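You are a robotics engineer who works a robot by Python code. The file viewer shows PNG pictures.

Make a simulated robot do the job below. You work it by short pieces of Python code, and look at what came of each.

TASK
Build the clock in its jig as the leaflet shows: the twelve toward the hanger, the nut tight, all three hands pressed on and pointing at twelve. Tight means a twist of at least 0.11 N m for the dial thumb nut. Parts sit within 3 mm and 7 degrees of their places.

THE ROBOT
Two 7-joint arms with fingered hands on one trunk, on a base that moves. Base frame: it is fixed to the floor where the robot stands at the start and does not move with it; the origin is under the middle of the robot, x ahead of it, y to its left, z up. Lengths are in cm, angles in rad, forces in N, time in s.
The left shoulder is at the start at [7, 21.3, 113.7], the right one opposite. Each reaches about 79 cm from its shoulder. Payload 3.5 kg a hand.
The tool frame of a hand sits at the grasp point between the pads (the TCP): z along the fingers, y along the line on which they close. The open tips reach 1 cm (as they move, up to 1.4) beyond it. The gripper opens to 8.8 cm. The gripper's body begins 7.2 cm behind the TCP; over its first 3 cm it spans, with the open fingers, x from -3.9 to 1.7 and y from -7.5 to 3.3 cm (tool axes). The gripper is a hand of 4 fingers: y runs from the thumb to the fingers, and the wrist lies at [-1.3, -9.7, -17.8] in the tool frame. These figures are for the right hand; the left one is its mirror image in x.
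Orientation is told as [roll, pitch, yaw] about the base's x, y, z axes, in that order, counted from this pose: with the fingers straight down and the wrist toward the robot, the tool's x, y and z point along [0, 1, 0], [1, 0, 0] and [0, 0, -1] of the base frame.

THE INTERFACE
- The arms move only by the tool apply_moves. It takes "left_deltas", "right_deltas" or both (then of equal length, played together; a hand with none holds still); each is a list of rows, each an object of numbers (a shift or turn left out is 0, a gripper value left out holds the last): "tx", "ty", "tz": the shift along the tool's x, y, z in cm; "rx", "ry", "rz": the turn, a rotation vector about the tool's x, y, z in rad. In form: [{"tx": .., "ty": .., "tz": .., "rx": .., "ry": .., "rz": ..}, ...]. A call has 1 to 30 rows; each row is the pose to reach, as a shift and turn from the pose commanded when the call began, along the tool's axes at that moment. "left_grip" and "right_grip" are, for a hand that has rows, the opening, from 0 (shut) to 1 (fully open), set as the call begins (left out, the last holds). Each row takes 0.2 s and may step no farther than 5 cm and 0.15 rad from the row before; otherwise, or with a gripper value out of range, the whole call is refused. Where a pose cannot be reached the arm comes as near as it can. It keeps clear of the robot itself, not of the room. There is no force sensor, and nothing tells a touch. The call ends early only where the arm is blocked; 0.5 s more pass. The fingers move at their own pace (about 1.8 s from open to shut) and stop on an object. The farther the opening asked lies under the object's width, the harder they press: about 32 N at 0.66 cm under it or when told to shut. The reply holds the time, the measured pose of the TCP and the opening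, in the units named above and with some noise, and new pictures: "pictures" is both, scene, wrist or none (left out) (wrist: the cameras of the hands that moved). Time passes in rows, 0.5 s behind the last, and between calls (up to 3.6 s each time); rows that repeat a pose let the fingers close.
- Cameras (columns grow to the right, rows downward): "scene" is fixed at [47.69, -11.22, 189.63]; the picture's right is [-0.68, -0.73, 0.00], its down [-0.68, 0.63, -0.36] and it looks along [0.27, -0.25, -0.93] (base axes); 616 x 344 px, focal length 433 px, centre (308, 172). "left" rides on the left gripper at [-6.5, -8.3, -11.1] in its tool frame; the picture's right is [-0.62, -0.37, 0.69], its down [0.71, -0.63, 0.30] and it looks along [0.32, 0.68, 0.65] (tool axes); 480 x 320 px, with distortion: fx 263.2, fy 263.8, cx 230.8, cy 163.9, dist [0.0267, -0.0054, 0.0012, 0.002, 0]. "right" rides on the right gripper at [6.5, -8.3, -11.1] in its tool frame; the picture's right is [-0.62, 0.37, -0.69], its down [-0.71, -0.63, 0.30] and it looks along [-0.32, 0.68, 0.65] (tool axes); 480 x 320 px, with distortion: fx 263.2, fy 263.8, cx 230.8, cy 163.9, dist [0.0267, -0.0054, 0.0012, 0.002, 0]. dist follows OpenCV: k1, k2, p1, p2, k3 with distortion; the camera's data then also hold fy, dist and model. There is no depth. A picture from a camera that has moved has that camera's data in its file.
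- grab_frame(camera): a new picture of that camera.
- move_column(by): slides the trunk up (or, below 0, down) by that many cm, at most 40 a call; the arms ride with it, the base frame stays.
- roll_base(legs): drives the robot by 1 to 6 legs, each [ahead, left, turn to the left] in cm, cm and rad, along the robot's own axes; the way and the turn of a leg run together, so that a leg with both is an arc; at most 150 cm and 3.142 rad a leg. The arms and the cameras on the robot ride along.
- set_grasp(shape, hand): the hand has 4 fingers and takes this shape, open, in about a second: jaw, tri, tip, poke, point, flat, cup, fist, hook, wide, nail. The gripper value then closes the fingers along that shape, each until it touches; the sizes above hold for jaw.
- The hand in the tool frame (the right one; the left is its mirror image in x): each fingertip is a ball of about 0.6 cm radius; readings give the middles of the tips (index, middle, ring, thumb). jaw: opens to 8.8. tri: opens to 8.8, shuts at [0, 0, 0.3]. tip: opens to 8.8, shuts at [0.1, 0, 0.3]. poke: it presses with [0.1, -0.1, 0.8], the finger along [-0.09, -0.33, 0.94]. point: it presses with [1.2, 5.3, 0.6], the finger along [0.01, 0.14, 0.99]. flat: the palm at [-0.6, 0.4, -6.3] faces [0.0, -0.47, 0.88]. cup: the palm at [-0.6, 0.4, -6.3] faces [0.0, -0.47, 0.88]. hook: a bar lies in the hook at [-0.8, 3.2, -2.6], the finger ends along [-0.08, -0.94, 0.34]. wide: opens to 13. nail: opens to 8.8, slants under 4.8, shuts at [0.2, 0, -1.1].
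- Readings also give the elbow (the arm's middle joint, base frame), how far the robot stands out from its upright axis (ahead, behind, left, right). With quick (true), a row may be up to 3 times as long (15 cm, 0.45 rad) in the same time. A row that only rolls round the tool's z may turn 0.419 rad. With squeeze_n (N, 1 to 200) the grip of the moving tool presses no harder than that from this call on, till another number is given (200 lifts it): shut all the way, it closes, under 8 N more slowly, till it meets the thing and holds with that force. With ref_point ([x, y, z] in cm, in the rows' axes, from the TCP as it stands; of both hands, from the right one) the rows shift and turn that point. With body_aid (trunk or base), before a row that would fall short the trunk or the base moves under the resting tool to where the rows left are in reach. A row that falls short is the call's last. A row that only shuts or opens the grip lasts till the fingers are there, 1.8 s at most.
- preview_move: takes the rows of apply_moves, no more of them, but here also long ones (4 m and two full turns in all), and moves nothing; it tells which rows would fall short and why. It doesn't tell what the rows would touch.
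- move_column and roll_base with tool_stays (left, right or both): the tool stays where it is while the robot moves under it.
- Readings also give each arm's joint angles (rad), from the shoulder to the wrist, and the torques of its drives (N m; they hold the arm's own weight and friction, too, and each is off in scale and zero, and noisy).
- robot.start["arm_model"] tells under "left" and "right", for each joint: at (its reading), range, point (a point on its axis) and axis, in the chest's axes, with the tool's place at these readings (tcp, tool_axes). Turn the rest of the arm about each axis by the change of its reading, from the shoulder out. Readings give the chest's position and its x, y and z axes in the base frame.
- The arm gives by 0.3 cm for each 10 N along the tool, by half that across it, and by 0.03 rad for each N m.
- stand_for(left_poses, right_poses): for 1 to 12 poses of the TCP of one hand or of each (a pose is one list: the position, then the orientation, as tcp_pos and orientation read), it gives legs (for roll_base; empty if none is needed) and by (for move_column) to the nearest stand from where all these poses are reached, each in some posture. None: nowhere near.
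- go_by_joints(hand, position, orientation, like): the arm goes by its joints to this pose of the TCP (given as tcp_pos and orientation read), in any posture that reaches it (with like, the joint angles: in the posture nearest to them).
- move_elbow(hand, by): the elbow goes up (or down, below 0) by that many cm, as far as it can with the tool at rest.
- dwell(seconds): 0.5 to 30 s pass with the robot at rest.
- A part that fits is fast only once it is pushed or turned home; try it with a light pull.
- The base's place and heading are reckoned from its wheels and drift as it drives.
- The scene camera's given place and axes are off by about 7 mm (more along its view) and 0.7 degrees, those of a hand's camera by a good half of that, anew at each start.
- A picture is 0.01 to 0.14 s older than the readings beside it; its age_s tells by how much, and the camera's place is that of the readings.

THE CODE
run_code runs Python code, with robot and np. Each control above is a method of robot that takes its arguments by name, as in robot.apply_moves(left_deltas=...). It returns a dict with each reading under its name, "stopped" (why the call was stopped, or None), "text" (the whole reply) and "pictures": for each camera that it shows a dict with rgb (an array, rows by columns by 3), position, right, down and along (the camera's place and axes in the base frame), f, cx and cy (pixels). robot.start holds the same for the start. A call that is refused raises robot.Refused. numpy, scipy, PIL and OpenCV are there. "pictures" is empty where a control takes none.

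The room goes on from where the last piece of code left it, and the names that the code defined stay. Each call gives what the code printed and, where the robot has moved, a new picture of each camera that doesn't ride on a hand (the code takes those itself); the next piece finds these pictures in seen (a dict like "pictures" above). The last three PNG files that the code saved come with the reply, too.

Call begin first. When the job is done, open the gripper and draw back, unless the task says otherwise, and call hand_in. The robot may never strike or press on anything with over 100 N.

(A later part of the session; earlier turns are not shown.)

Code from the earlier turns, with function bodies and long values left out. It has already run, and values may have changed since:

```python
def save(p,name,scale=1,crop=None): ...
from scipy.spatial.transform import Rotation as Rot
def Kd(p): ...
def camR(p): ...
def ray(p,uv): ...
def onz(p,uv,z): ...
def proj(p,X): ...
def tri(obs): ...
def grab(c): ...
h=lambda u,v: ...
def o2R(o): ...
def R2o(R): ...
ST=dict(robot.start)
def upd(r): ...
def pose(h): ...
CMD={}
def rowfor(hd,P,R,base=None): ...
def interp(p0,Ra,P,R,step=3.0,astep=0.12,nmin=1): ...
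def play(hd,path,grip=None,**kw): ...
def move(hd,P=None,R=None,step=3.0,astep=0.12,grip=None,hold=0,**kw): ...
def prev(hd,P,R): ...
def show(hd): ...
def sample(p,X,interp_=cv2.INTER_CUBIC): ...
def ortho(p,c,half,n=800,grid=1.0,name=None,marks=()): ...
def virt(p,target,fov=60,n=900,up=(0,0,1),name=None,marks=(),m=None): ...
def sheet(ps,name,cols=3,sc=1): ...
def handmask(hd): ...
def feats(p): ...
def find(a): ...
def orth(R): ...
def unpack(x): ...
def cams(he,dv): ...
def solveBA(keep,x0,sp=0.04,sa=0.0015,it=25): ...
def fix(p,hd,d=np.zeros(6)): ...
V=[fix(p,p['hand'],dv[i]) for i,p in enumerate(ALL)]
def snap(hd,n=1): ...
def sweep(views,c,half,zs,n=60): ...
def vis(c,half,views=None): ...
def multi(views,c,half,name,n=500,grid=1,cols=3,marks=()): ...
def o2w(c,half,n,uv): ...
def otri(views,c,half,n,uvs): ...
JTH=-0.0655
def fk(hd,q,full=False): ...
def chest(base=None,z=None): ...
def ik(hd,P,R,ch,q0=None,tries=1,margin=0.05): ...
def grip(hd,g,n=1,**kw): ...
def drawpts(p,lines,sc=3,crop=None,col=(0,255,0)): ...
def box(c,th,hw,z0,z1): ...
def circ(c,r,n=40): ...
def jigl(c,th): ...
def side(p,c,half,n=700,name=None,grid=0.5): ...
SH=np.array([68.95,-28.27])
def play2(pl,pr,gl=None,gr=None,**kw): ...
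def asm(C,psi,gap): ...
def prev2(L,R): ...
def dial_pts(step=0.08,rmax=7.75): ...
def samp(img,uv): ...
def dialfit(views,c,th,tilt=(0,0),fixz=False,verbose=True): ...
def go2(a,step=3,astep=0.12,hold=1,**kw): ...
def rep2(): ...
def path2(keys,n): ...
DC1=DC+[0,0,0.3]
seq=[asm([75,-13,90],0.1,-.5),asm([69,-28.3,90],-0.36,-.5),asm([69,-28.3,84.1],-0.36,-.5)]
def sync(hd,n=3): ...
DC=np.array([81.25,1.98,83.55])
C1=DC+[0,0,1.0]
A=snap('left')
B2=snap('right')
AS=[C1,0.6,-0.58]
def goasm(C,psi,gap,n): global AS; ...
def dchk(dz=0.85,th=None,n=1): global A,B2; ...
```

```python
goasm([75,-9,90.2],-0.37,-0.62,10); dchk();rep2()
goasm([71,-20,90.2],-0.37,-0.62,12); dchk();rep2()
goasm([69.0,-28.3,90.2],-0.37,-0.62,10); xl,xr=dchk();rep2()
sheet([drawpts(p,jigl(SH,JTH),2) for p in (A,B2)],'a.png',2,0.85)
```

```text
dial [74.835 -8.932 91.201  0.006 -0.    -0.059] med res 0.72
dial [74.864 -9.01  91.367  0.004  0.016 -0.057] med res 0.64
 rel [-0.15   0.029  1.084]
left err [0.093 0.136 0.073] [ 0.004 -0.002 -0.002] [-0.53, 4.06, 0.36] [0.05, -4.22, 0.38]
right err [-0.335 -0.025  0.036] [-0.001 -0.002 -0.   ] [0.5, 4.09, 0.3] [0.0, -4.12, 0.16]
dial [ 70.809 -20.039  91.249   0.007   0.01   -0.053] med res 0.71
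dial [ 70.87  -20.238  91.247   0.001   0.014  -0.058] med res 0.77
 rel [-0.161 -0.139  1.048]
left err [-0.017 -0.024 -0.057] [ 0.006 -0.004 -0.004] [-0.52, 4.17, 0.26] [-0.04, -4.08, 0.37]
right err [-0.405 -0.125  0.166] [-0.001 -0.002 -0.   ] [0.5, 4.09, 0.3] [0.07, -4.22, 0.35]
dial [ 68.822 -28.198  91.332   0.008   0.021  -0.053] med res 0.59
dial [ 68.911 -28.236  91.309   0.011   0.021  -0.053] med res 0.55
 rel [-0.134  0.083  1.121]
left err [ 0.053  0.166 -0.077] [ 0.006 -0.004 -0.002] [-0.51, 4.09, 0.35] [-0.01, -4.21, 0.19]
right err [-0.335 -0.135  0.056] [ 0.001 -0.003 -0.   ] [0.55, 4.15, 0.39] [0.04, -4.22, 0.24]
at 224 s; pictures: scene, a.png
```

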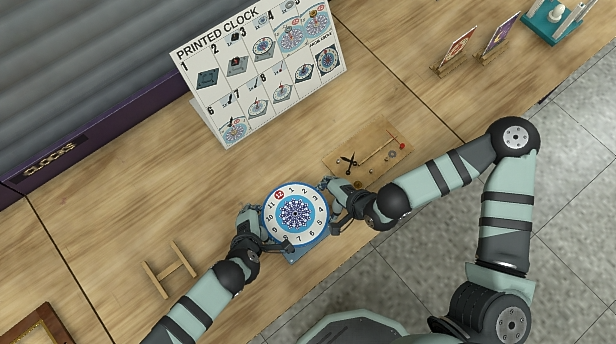

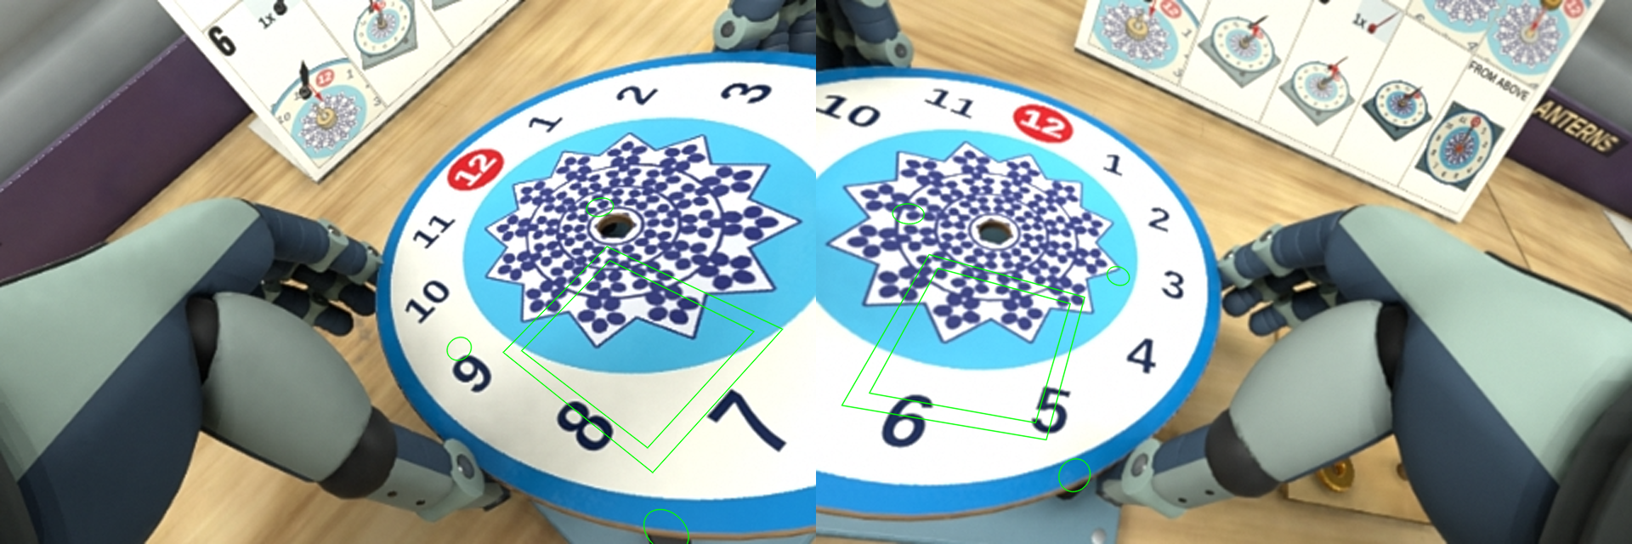

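```python
goasm([69.08,-28.35,87.3],-0.38,-0.62,6); xl,xr=dchk(1.1)
def holeview(xl,xr,name='a.png'):
    sheet([drawpts(p,[],8,(x[:3]+[0,0,0.3],600)) for p,x in((A,xl),(B2,xr))],name,2)
holeview(xl,xr)
```

```text
dial [ 68.952 -28.251  88.476   0.006   0.029  -0.057] med res 0.71
dial [ 68.921 -28.462  88.574   0.004   0.031  -0.058] med res 0.49
 rel [-0.144 -0.006  1.225]
at 227 s; pictures: scene, a.png
```

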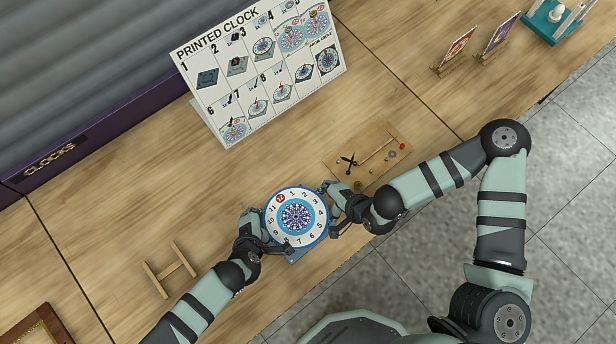

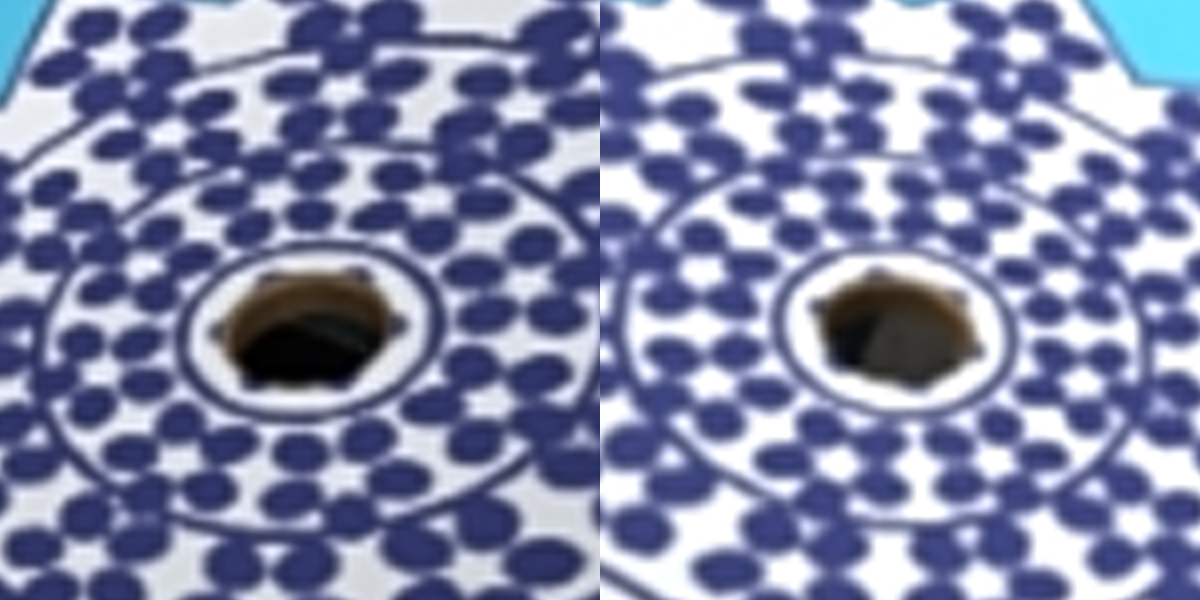

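```python
goasm([69.09,-28.3,86.3],-0.38,-0.62,4); xl,xr=dchk(1.2); holeview(xl,xr)
```

```text
dial [ 69.111 -28.26   87.414   0.008   0.035  -0.058] med res 0.65
dial [ 69.035 -28.301  87.494   0.009   0.033  -0.056] med res 0.52
 rel [-0.017  0.019  1.154]
at 230 s; pictures: scene, a.png
```

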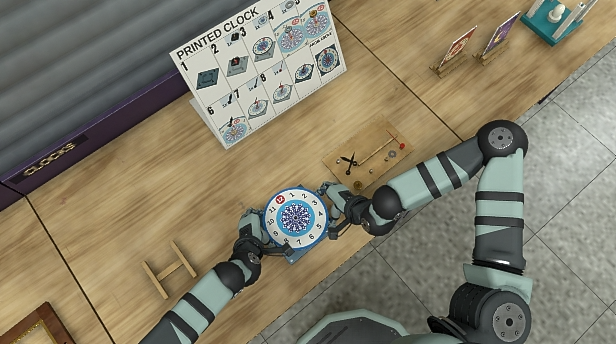

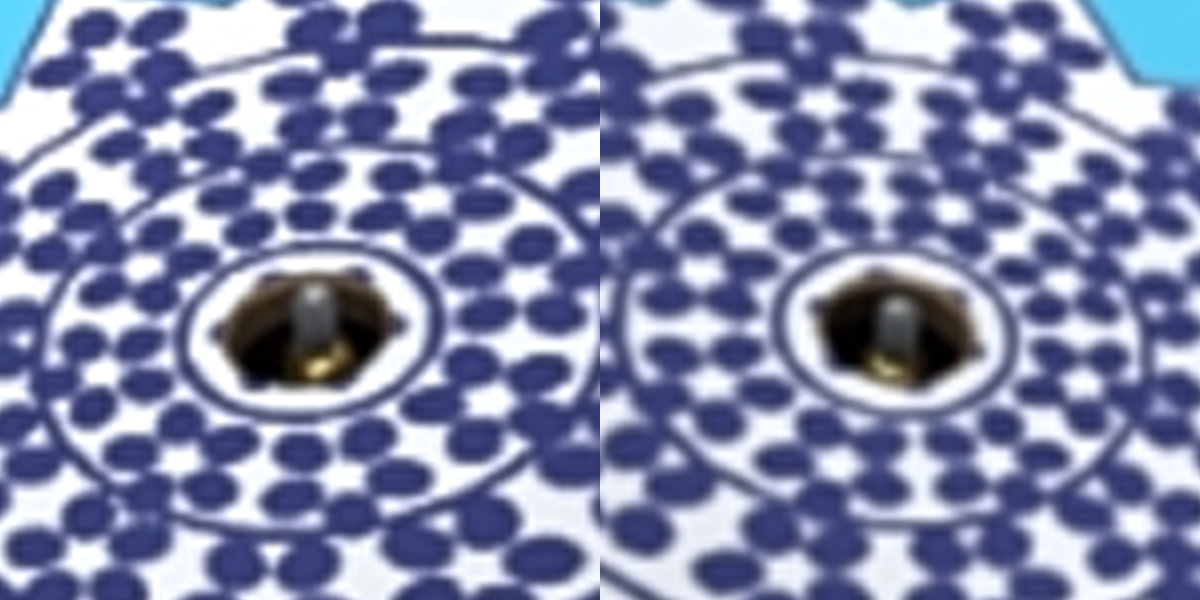

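```python
goasm([69.0,-28.3,85.2],-0.385,-0.55,5); xl,xr=dchk(1.1); holeview(xl,xr); rep2()
```

```text
dial [ 68.714 -28.195  86.396   0.011   0.031  -0.065] med res 0.64
dial [ 68.831 -28.358  86.323   0.014   0.015  -0.069] med res 0.63
 rel [-0.227  0.023  1.159]
left err [-0.105  0.082 -0.057] [ 0.008 -0.006  0.005] [-0.49, 4.17, 0.34] [-0.06, -4.21, 0.32]
right err [-0.367  0.    -0.034] [0.001 0.    0.004] [0.56, 4.21, 0.4] [-0.03, -4.18, 0.2]
at 232 s; pictures: scene, a.png
```

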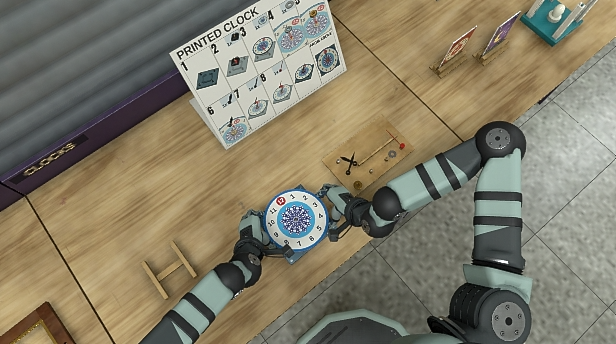

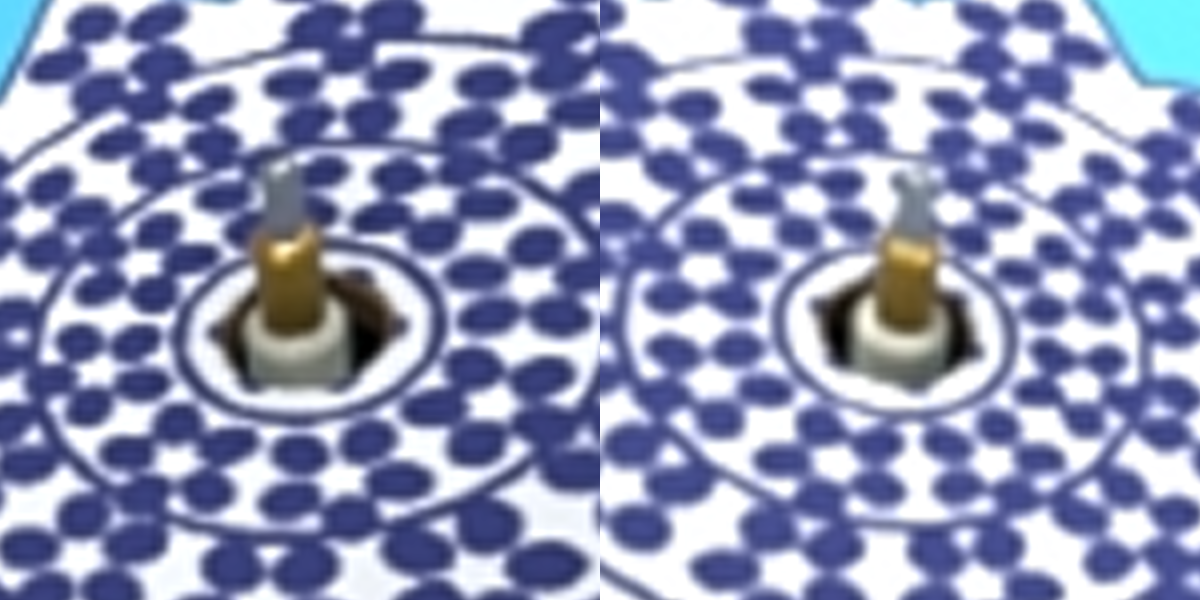

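```python
goasm([69.08,-28.3,85.1],-0.385,-0.5,2); goasm([69.08,-28.3,84.5],-0.385,-0.42,5); xl,xr=dchk(0.9); holeview(xl,xr); rep2()
```

```text
dial [ 69.004 -28.164  85.517   0.006   0.037  -0.066] med res 0.73
dial [ 69.003 -28.308  85.598   0.008   0.046  -0.064] med res 0.56
 rel [-0.077  0.064  1.058]
left err [ 0.056 -0.049  0.073] [ 0.008 -0.004  0.005] [-0.49, 4.17, 0.34] [-0.02, -4.21, 0.26]
right err [-0.338  0.071  0.026] [ 0.004 -0.002 -0.002] [0.4, 4.07, 0.32] [-0.03, -4.18, 0.2]
at 236 s; pictures: scene, a.png
```

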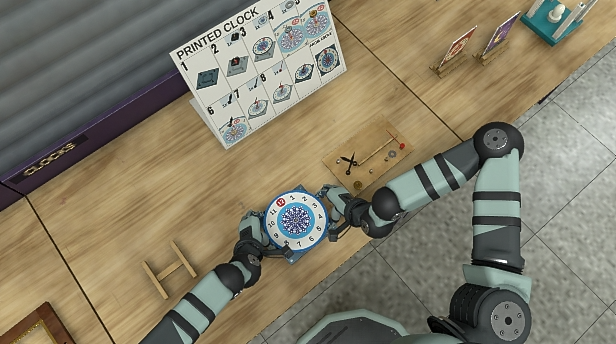

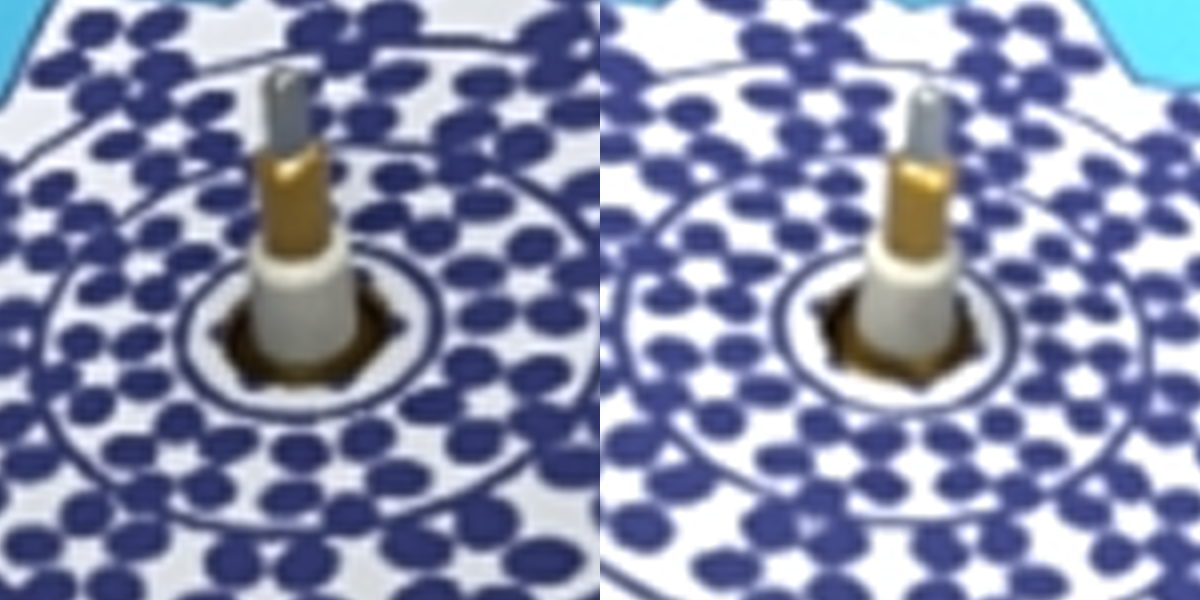

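```python
goasm([69.06,-28.3,84.2],-0.385,-0.3,4); goasm([69.06,-28.3,84.15],-0.385,0.1,6);goasm([69.06,-28.3,84.2],-0.385,1.0,4); xl,xr=dchk(0.55); holeview(xl,xr); rep2()
sheet([A,B2],'b.png',2,1.6)
```

```text
dial [ 68.959 -28.272  84.799  -0.     -0.005  -0.086] med res 0.6
dial [ 68.976 -28.449  84.891  -0.002  -0.003  -0.088] med res 0.64
 rel [-0.093 -0.061  0.645]
left err [-0.027 -0.055 -0.027] [ 0.008 -0.004  0.005] [-0.49, 4.17, 0.34] [-0.05, -4.26, 0.19]
right err [-0.285 -0.013  0.056] [ 0.004 -0.002 -0.002] [0.4, 4.07, 0.32] [-0.03, -4.18, 0.2]
at 241 s; pictures: scene, a.png, b.png
```

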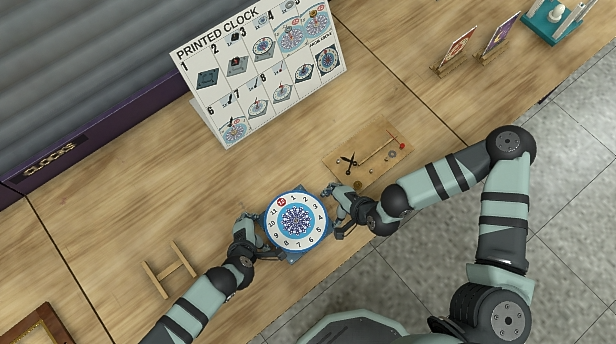

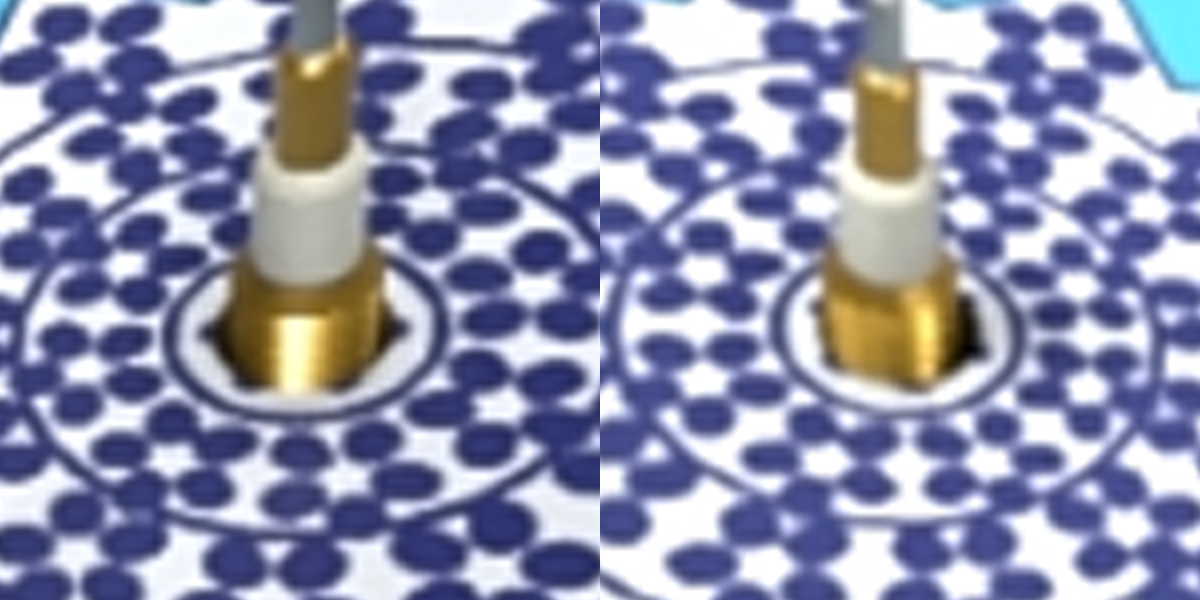

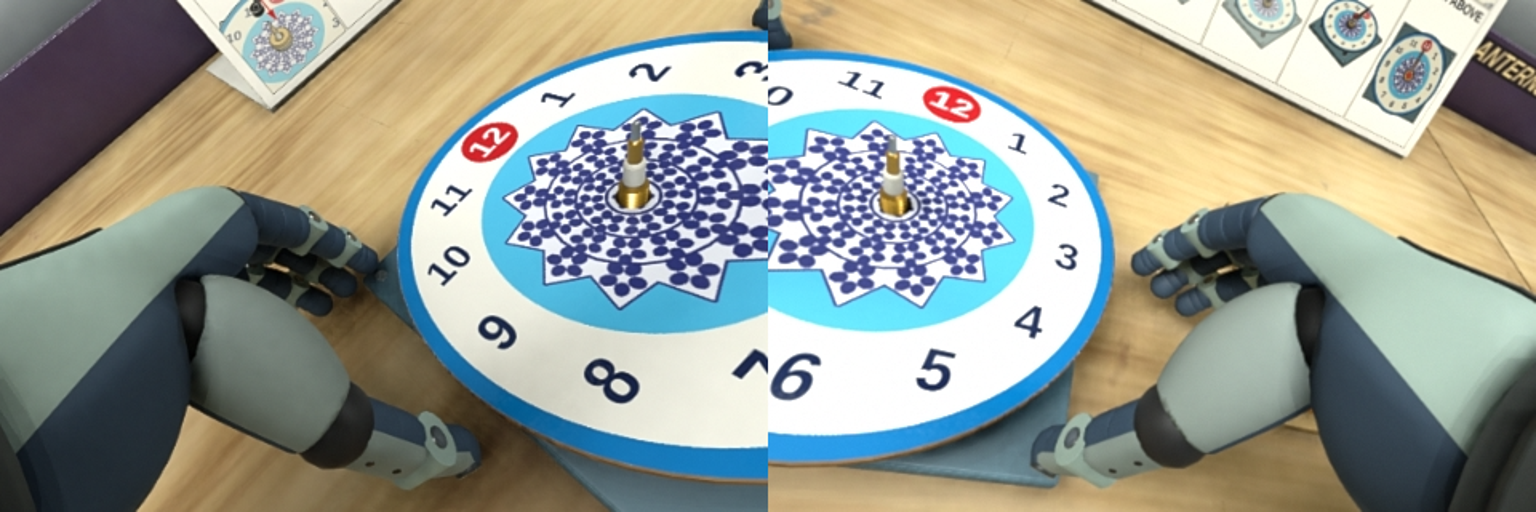

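```python
goasm([69.06,-28.3,93],-0.385,1.5,6)
move('left',[66,-8,98],[0,0,-0.4]); move('right',[68,-55,94],[0,0,0])
move('right',[69,-64,88.5],[0,0,0],hold=2,grip=1); W1=snap('right',3)
move('right',[73,-64.5,89],[0,-0.55,0.3],hold=2); W2=snap('right',3)
move('right',[64,-67,90],[0,-0.3,-0.6],hold=2); W3=snap('right',3)
sheet([W1,W2,W3],'a.png',3,1.2)
multi([W1,W2,W3],[65.7,-60,82.5],4,'b.png',550,1,3)
```

```text
at 254 s; pictures: scene, a.png, b.png
```

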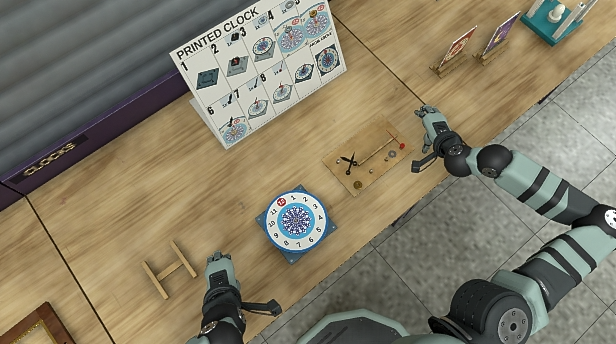

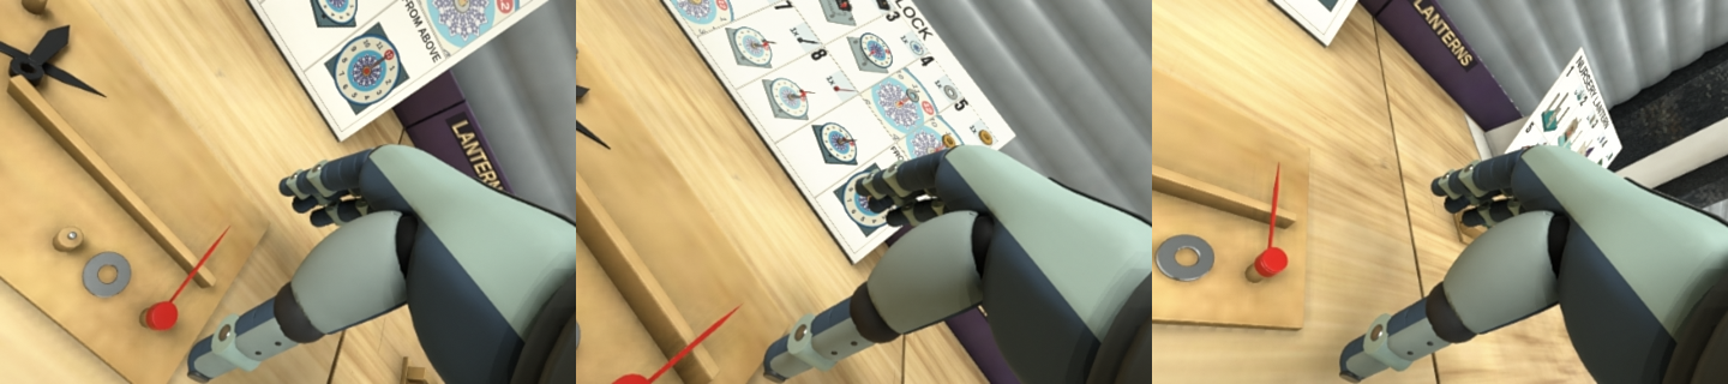

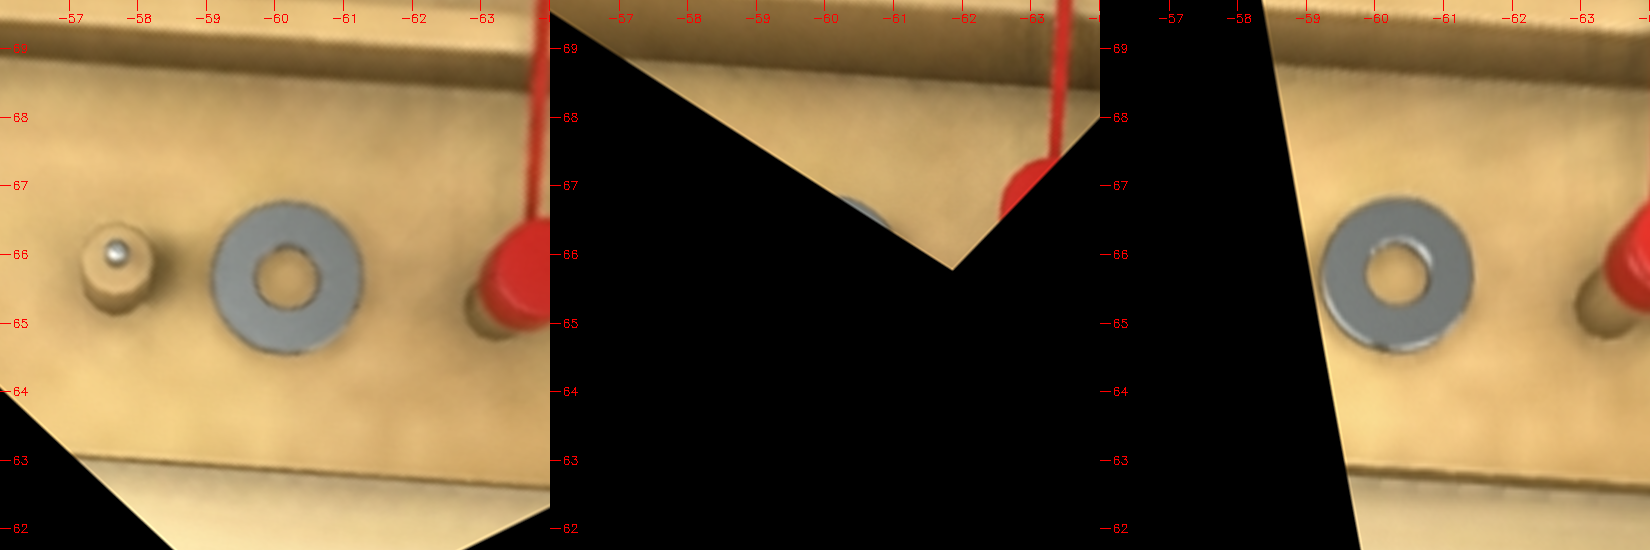

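```python
c=[65.7,-60,82.5]
print('washer',otri([W1,W3],c,4,550,[(287,277),(297,273)]))
print('tray',sweep([W1,W3],[63.0,-62,82.3],1.2,np.arange(81.5,83.5,.05)),sweep([W1,W3,V[6],V[7],V[8]],[65.7,-60.5,82.3],1.2,np.arange(81.5,83.5,.05)))
move('right',[66,-45,98],[0,0,0.0]); r=upd(robot.set_grasp(shape='nail',hand='right')); print(r['text'][:0])
NT={}
for g in [1,0.6,0.5,0.4,0.36,0.3,0.25,0.2,0.1,0]:
    grip('right',g,4); NT[g]=(ST['right_opening'],ST['right_fingertips']); print(g,*NT[g])
grip('right',0.36,5)
move('left',[64,-22,98],[0,-0.3,-1.3],hold=1); A=snap('left',2);B=snap('right',2); sheet([A,B],'a.png',2,1.6)
```

```text
washer (array([ 65.463, -60.119,  83.087]), [0.04, 0.04])
tray (np.float64(82.35), np.float64(0.62)) (np.float64(82.75), np.float64(0.45))

1 8.78 [[-0.02, 5.0, 0.14], [-0.8, -0.34, -3.88], [-2.18, -0.65, -4.58], [0.0, -5.14, 0.19]]
0.6 5.18 [[-0.06, 3.26, -0.76], [-0.72, -0.26, -3.97], [-2.05, -0.63, -4.7], [0.02, -3.31, -0.91]]
0.5 4.36 [[-0.01, 2.77, -1.14], [-0.72, -0.26, -3.97], [-2.11, -0.52, -4.63], [-0.03, -2.8, -1.23]]
0.4 3.46 [[0.04, 2.43, -1.06], [-0.74, -0.23, -3.83], [-2.11, -0.52, -4.63], [0.1, -2.43, -1.14]]
0.36 3.1 [[0.11, 2.19, -1.04], [-0.77, -0.38, -4.03], [-2.11, -0.52, -4.63], [0.14, -2.21, -1.16]]
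0.3 2.65 [[0.18, 1.9, -1.03], [-0.84, -0.38, -3.95], [-2.1, -0.68, -4.76], [0.08, -2.01, -1.08]]
0.25 2.21 [[0.21, 1.75, -1.13], [-0.7, -0.26, -3.95], [-2.12, -0.58, -4.52], [0.19, -1.75, -1.07]]
0.2 1.73 [[0.15, 1.44, -1.04], [-0.7, -0.26, -3.95], [-2.12, -0.6, -4.76], [0.22, -1.49, -1.07]]
0.1 0.82 [[0.3, 1.09, -1.04], [-0.7, -0.26, -3.95], [-2.18, -0.69, -4.57], [0.3, -1.06, -1.26]]
0 0.02 [[0.38, 0.35, -1.2], [-0.64, -0.28, -4.7], [-2.11, -0.6, -5.19], [0.05, -0.26, -1.16]]
at 275 s; pictures: scene, a.png
```

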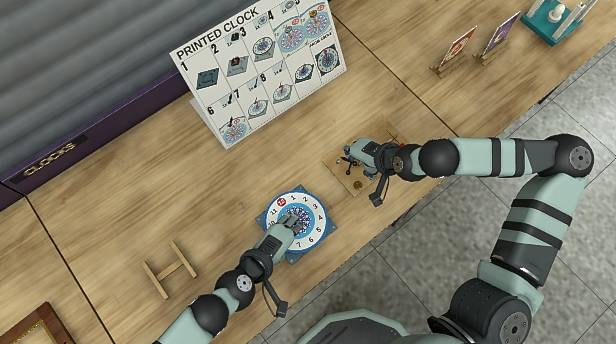

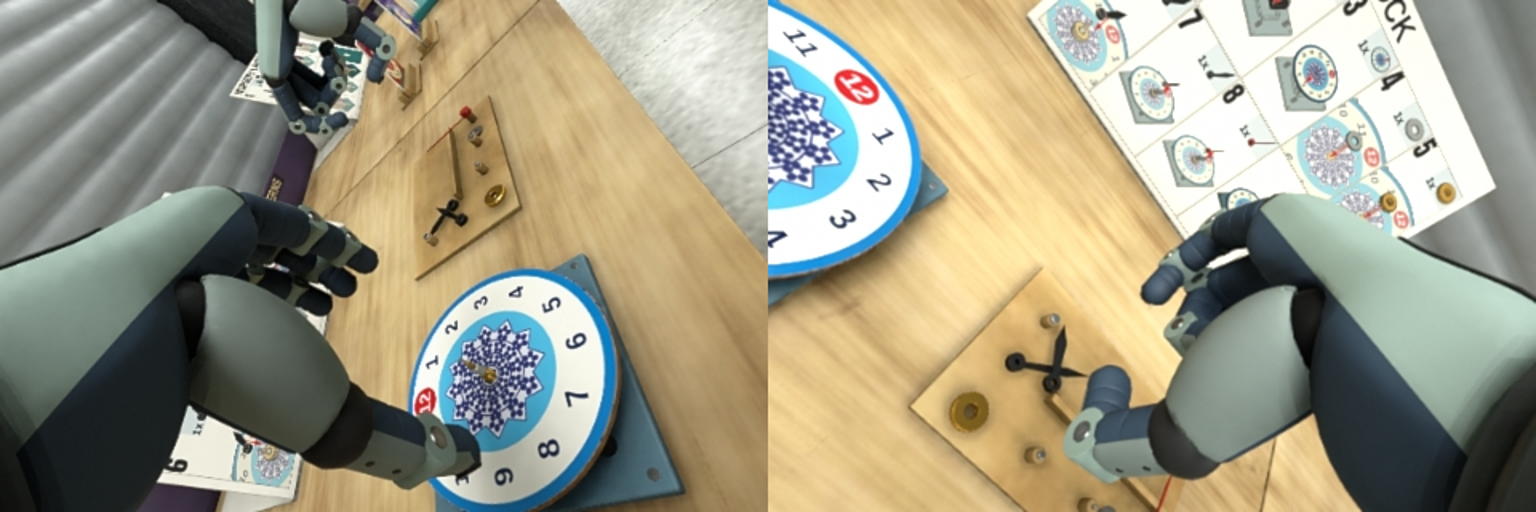

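```python
move('right',[67,-63,92],[0,0,0.0],hold=1)
P,o=[71,-42,92],[0,-0.55,-1.25]; print(prev('left',P,o)[:250])
move('left',[66,-32,96],[0,-0.5,-1.25]);move('left',P,o,hold=2); A=snap('left',3); print(A['position']); show('left')
save(A,'a.png',2); virt(A,[66,-58,86],45,1100,name='b.png');
```

```text
every row is in reach
left fingertips at the last pose, as now bent (base frame): [[71.7, -45.7, 93.7], [73.0, -45.2, 93.8], [74.3, -44.6, 94.1], [69.8, -38.7, 89.6]]
[ 61.158 -31.814  97.202]
left [70.95, -42.22, 91.96] [0.003, -0.542, -1.253] open 6.93 q [1.618, -0.005, 1.152, 1.426, 0.002, 0.185, -1.384] elb [60.47, 1.94, 113.63] t 281.2
at 281 s; pictures: scene, a.png, b.png
```

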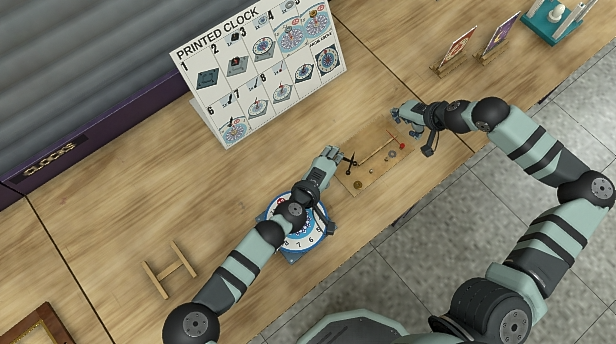

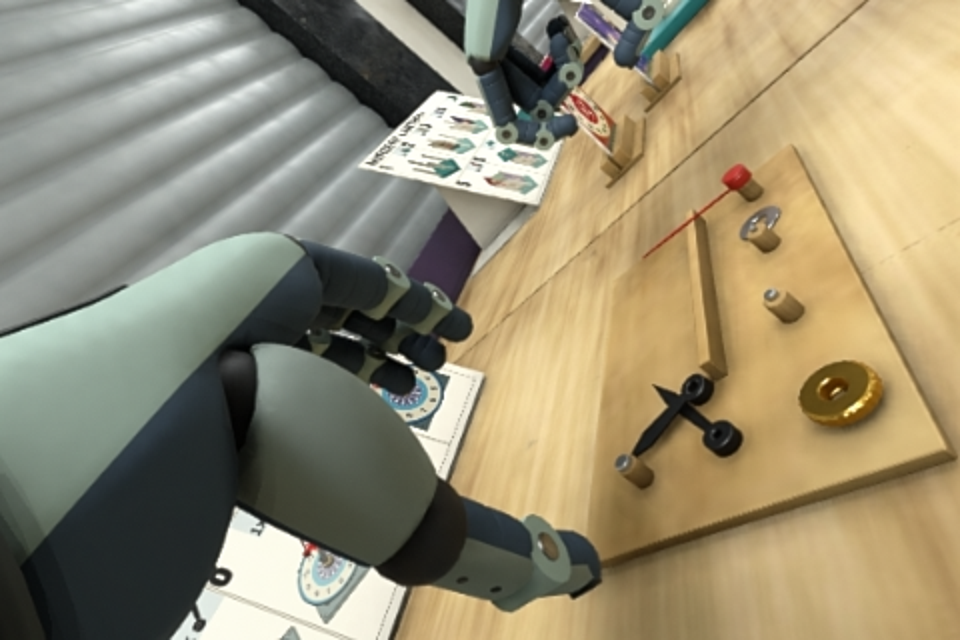

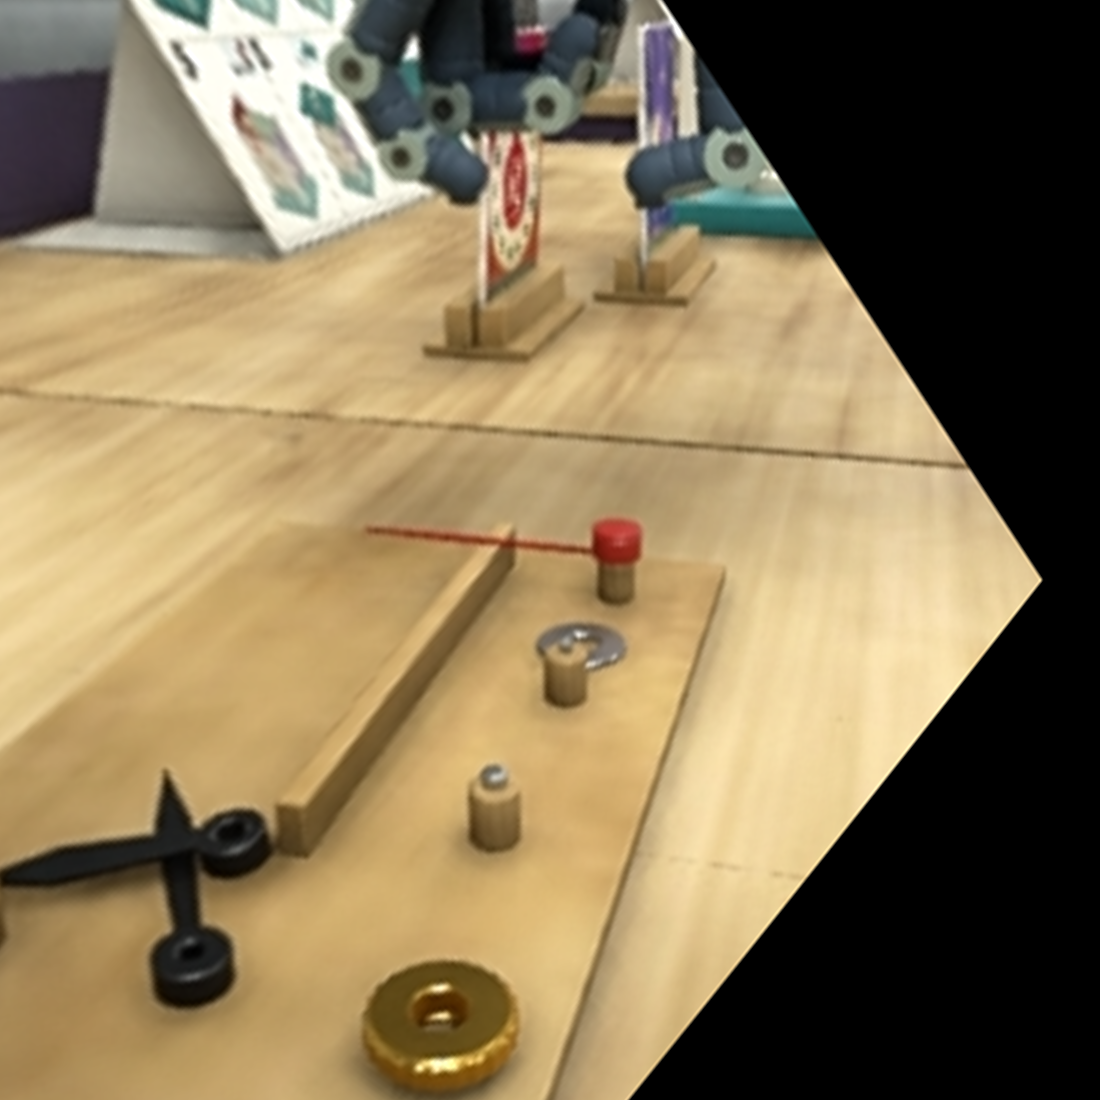

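```python
SV=A; q=virt(SV,[66,-58,86],45,1100); c=[65.7,-60,82.5]
w1=proj(W1,o2w(c,4,550,(287,277))); w3=proj(W3,o2w(c,4,550,(297,273)))
print('washer',tri([(W1,w1),(W3,w3),(q,(582,645))]))
print('pin',tri([(W1,proj(W1,o2w(c,4,550,(116,252)))),(q,(566,643))]))
print('tray corner',tri([(q,(724,567)),(V[1],(110,302))]))
multi([V[2],V[3],V[4],SV],[69,-49,83],5,'a.png',700,1,2)
```

```text
washer (array([ 65.63 , -60.217,  82.636]), [0.05, 0.07, 0.02])
pin (array([ 65.574, -57.676,  83.935]), [0.01, 0.01])
tray corner (array([ 62.47 , -65.879,  82.478]), [0.08, 0.08])
at 281 s; pictures: a.png
```

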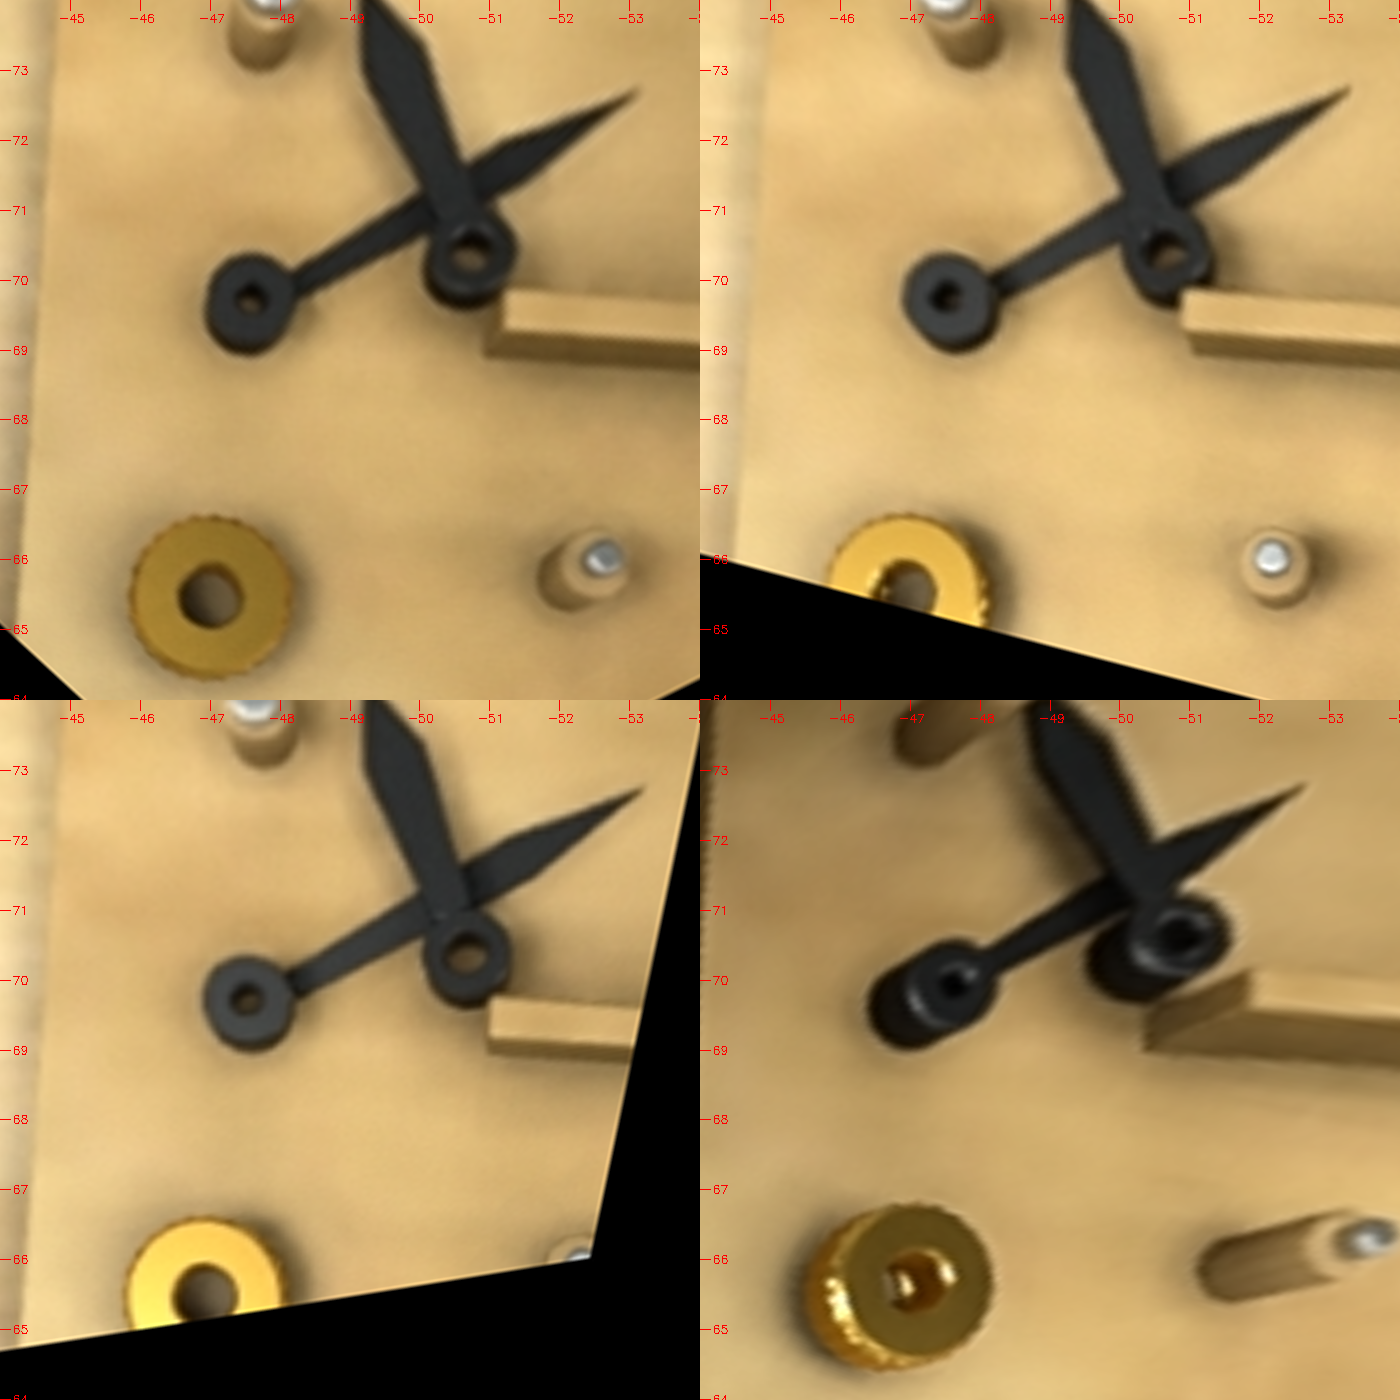

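```python
def tips(hd):
    p,R=pose(hd); return p+np.array(ST[hd+'_fingertips'])@R.T
def at(hd,X,R,off,**kw):
    """move so that tool point off is at X"""
    R=np.array(R,float); R=o2R(R) if R.shape==(3,) else R
    return move(hd,np.array(X)-R@np.array(off),R,**kw)
def servo(hd,X,R,off,n=2,tol=0.04):
    R=np.array(R,float); R=o2R(R) if R.shape==(3,) else R
    for i in range(n):
        ps=[]
        for k in range(3):
            upd(robot.dwell(seconds=0.5)); p,Rm=pose(hd); ps.append(p+Rm@np.array(off))
        e=np.array(X)-np.mean(ps,0)
        if np.abs(e).max()<tol:break
        move(hd,CMD[hd][0]+e*0.8,CMD[hd][1],hold=1)
    return e
WC=np.array([65.63,-60.22,82.45]); Rw=o2R([0,0,0.85]); NO=np.array([0.14,0,-1.1])
at('right',WC+[0,0,7],Rw,NO); sync('right'); at('right',WC+[0,0,2.6],Rw,NO,step=1.5,hold=2); show('right'); print(tips('right'))
A=snap('left',2);B=snap('right',2)
L=[circ(WC+[0,0,.15],1.1),circ(WC+[0,0,.15],.46)]+[[t] for t in tips('right')[[0,3]]]
sheet([drawpts(A,L,8,(WC+[0,0,1.5],800)),drawpts(B,L,4,(WC+[0,0,1.5],800))],'a.png',2)
```

```text
right [65.62, -60.36, 84.02] [-0.003, 0.001, 0.853] open 3.23 q [1.946, 1.388, 0.911, 1.497, 0.78, -0.522, -2.22] elb [35.11, -65.38, 114.3] t 285.3
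[[ 66.927 -58.752  85.098]
 [ 66.017 -61.073  87.973]
 [ 66.818 -62.13   88.697]
 [ 63.973 -62.013  85.192]]
at 286 s; pictures: scene, a.png
```

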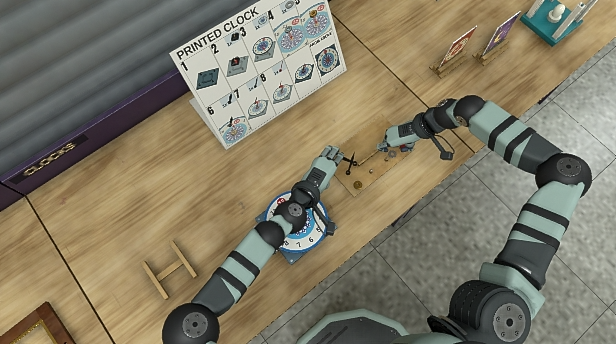

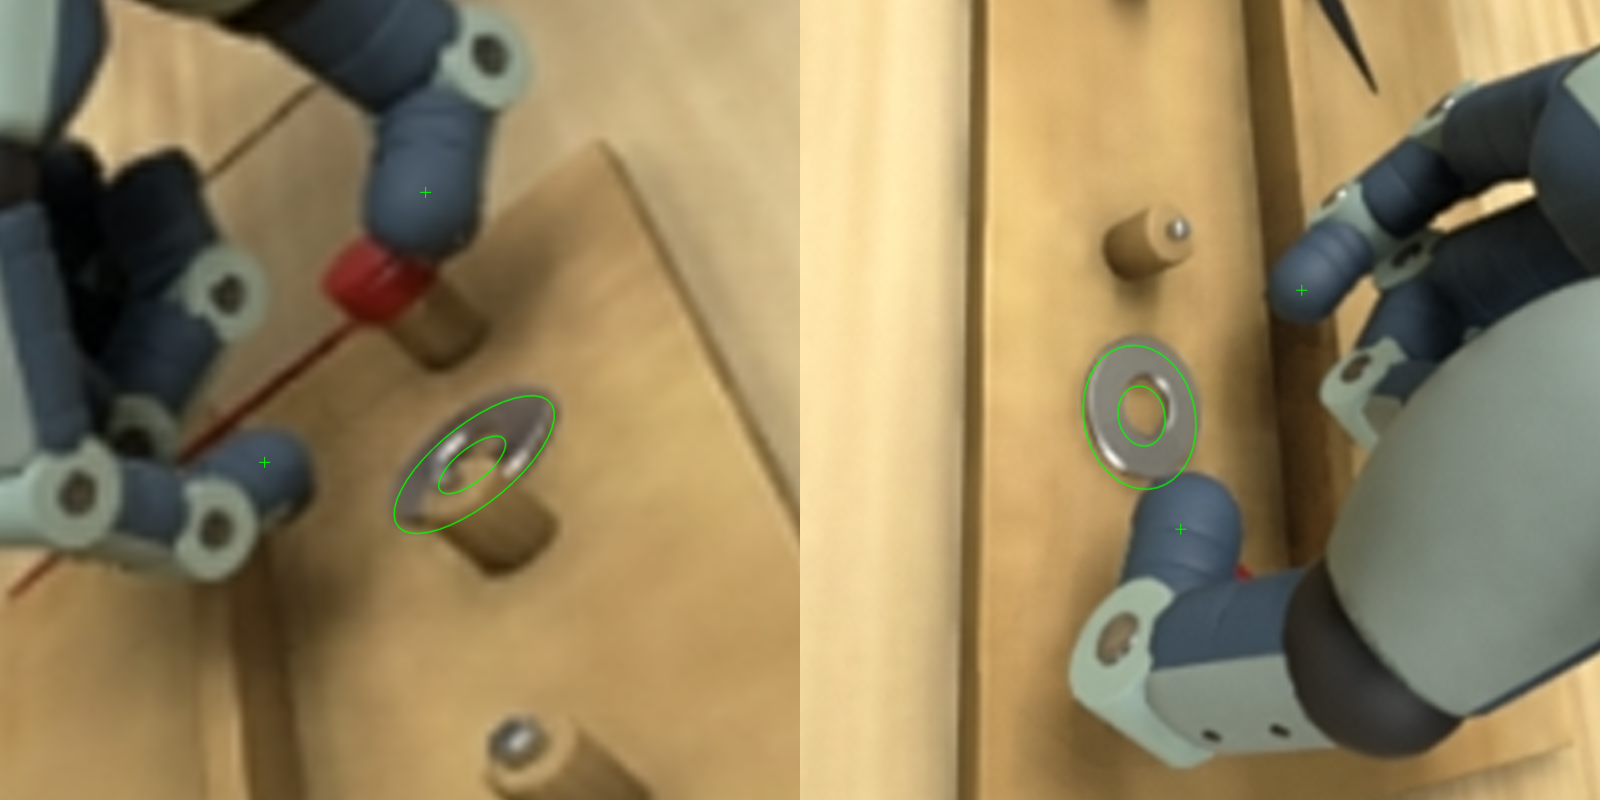

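```python
def tipmid(hd): t=np.array(ST[hd+'_fingertips']); return (t[0]+t[3])/2
WC=np.array([65.72,-60.15,82.45]); NO=tipmid('right'); print(NO)
at('right',WC+[0,0,1.3],Rw,NO,step=0.7,hold=1); print(servo('right',WC+[0,0,1.3],Rw,NO)); print(tips('right')[[0,3]])
p0=CMD['right'][0].copy()
move('right',p0-[0,0,0.9],Rw,step=0.3,hold=2); print(pose('right')[0]-CMD['right'][0],ST['right_fingertips'],tips('right')[[0,3]])
A=snap('left',2);B=snap('right',2)
L=[circ(WC+[0,0,.15],1.1)]+[[t] for t in tips('right')[[0,3]]]
sheet([drawpts(A,L,8,(WC+[0,0,1],800)),drawpts(B,L,4,(WC+[0,0,1],800))],'a.png',2)
```

```text
[ 0.11  -0.13  -1.125]
[ 0.056  0.019 -0.064]
[[ 67.072 -58.601  83.478]
 [ 64.175 -61.914  83.7  ]]
[-0.221  0.067  0.447] [[0.22, 2.06, -1.09], [-0.78, -0.28, -3.95], [-2.08, -0.55, -4.67], [0.06, -2.22, -1.15]] [[ 66.925 -58.311  83.201]
 [ 64.25  -61.656  83.215]]
at 294 s; pictures: scene, a.png
```

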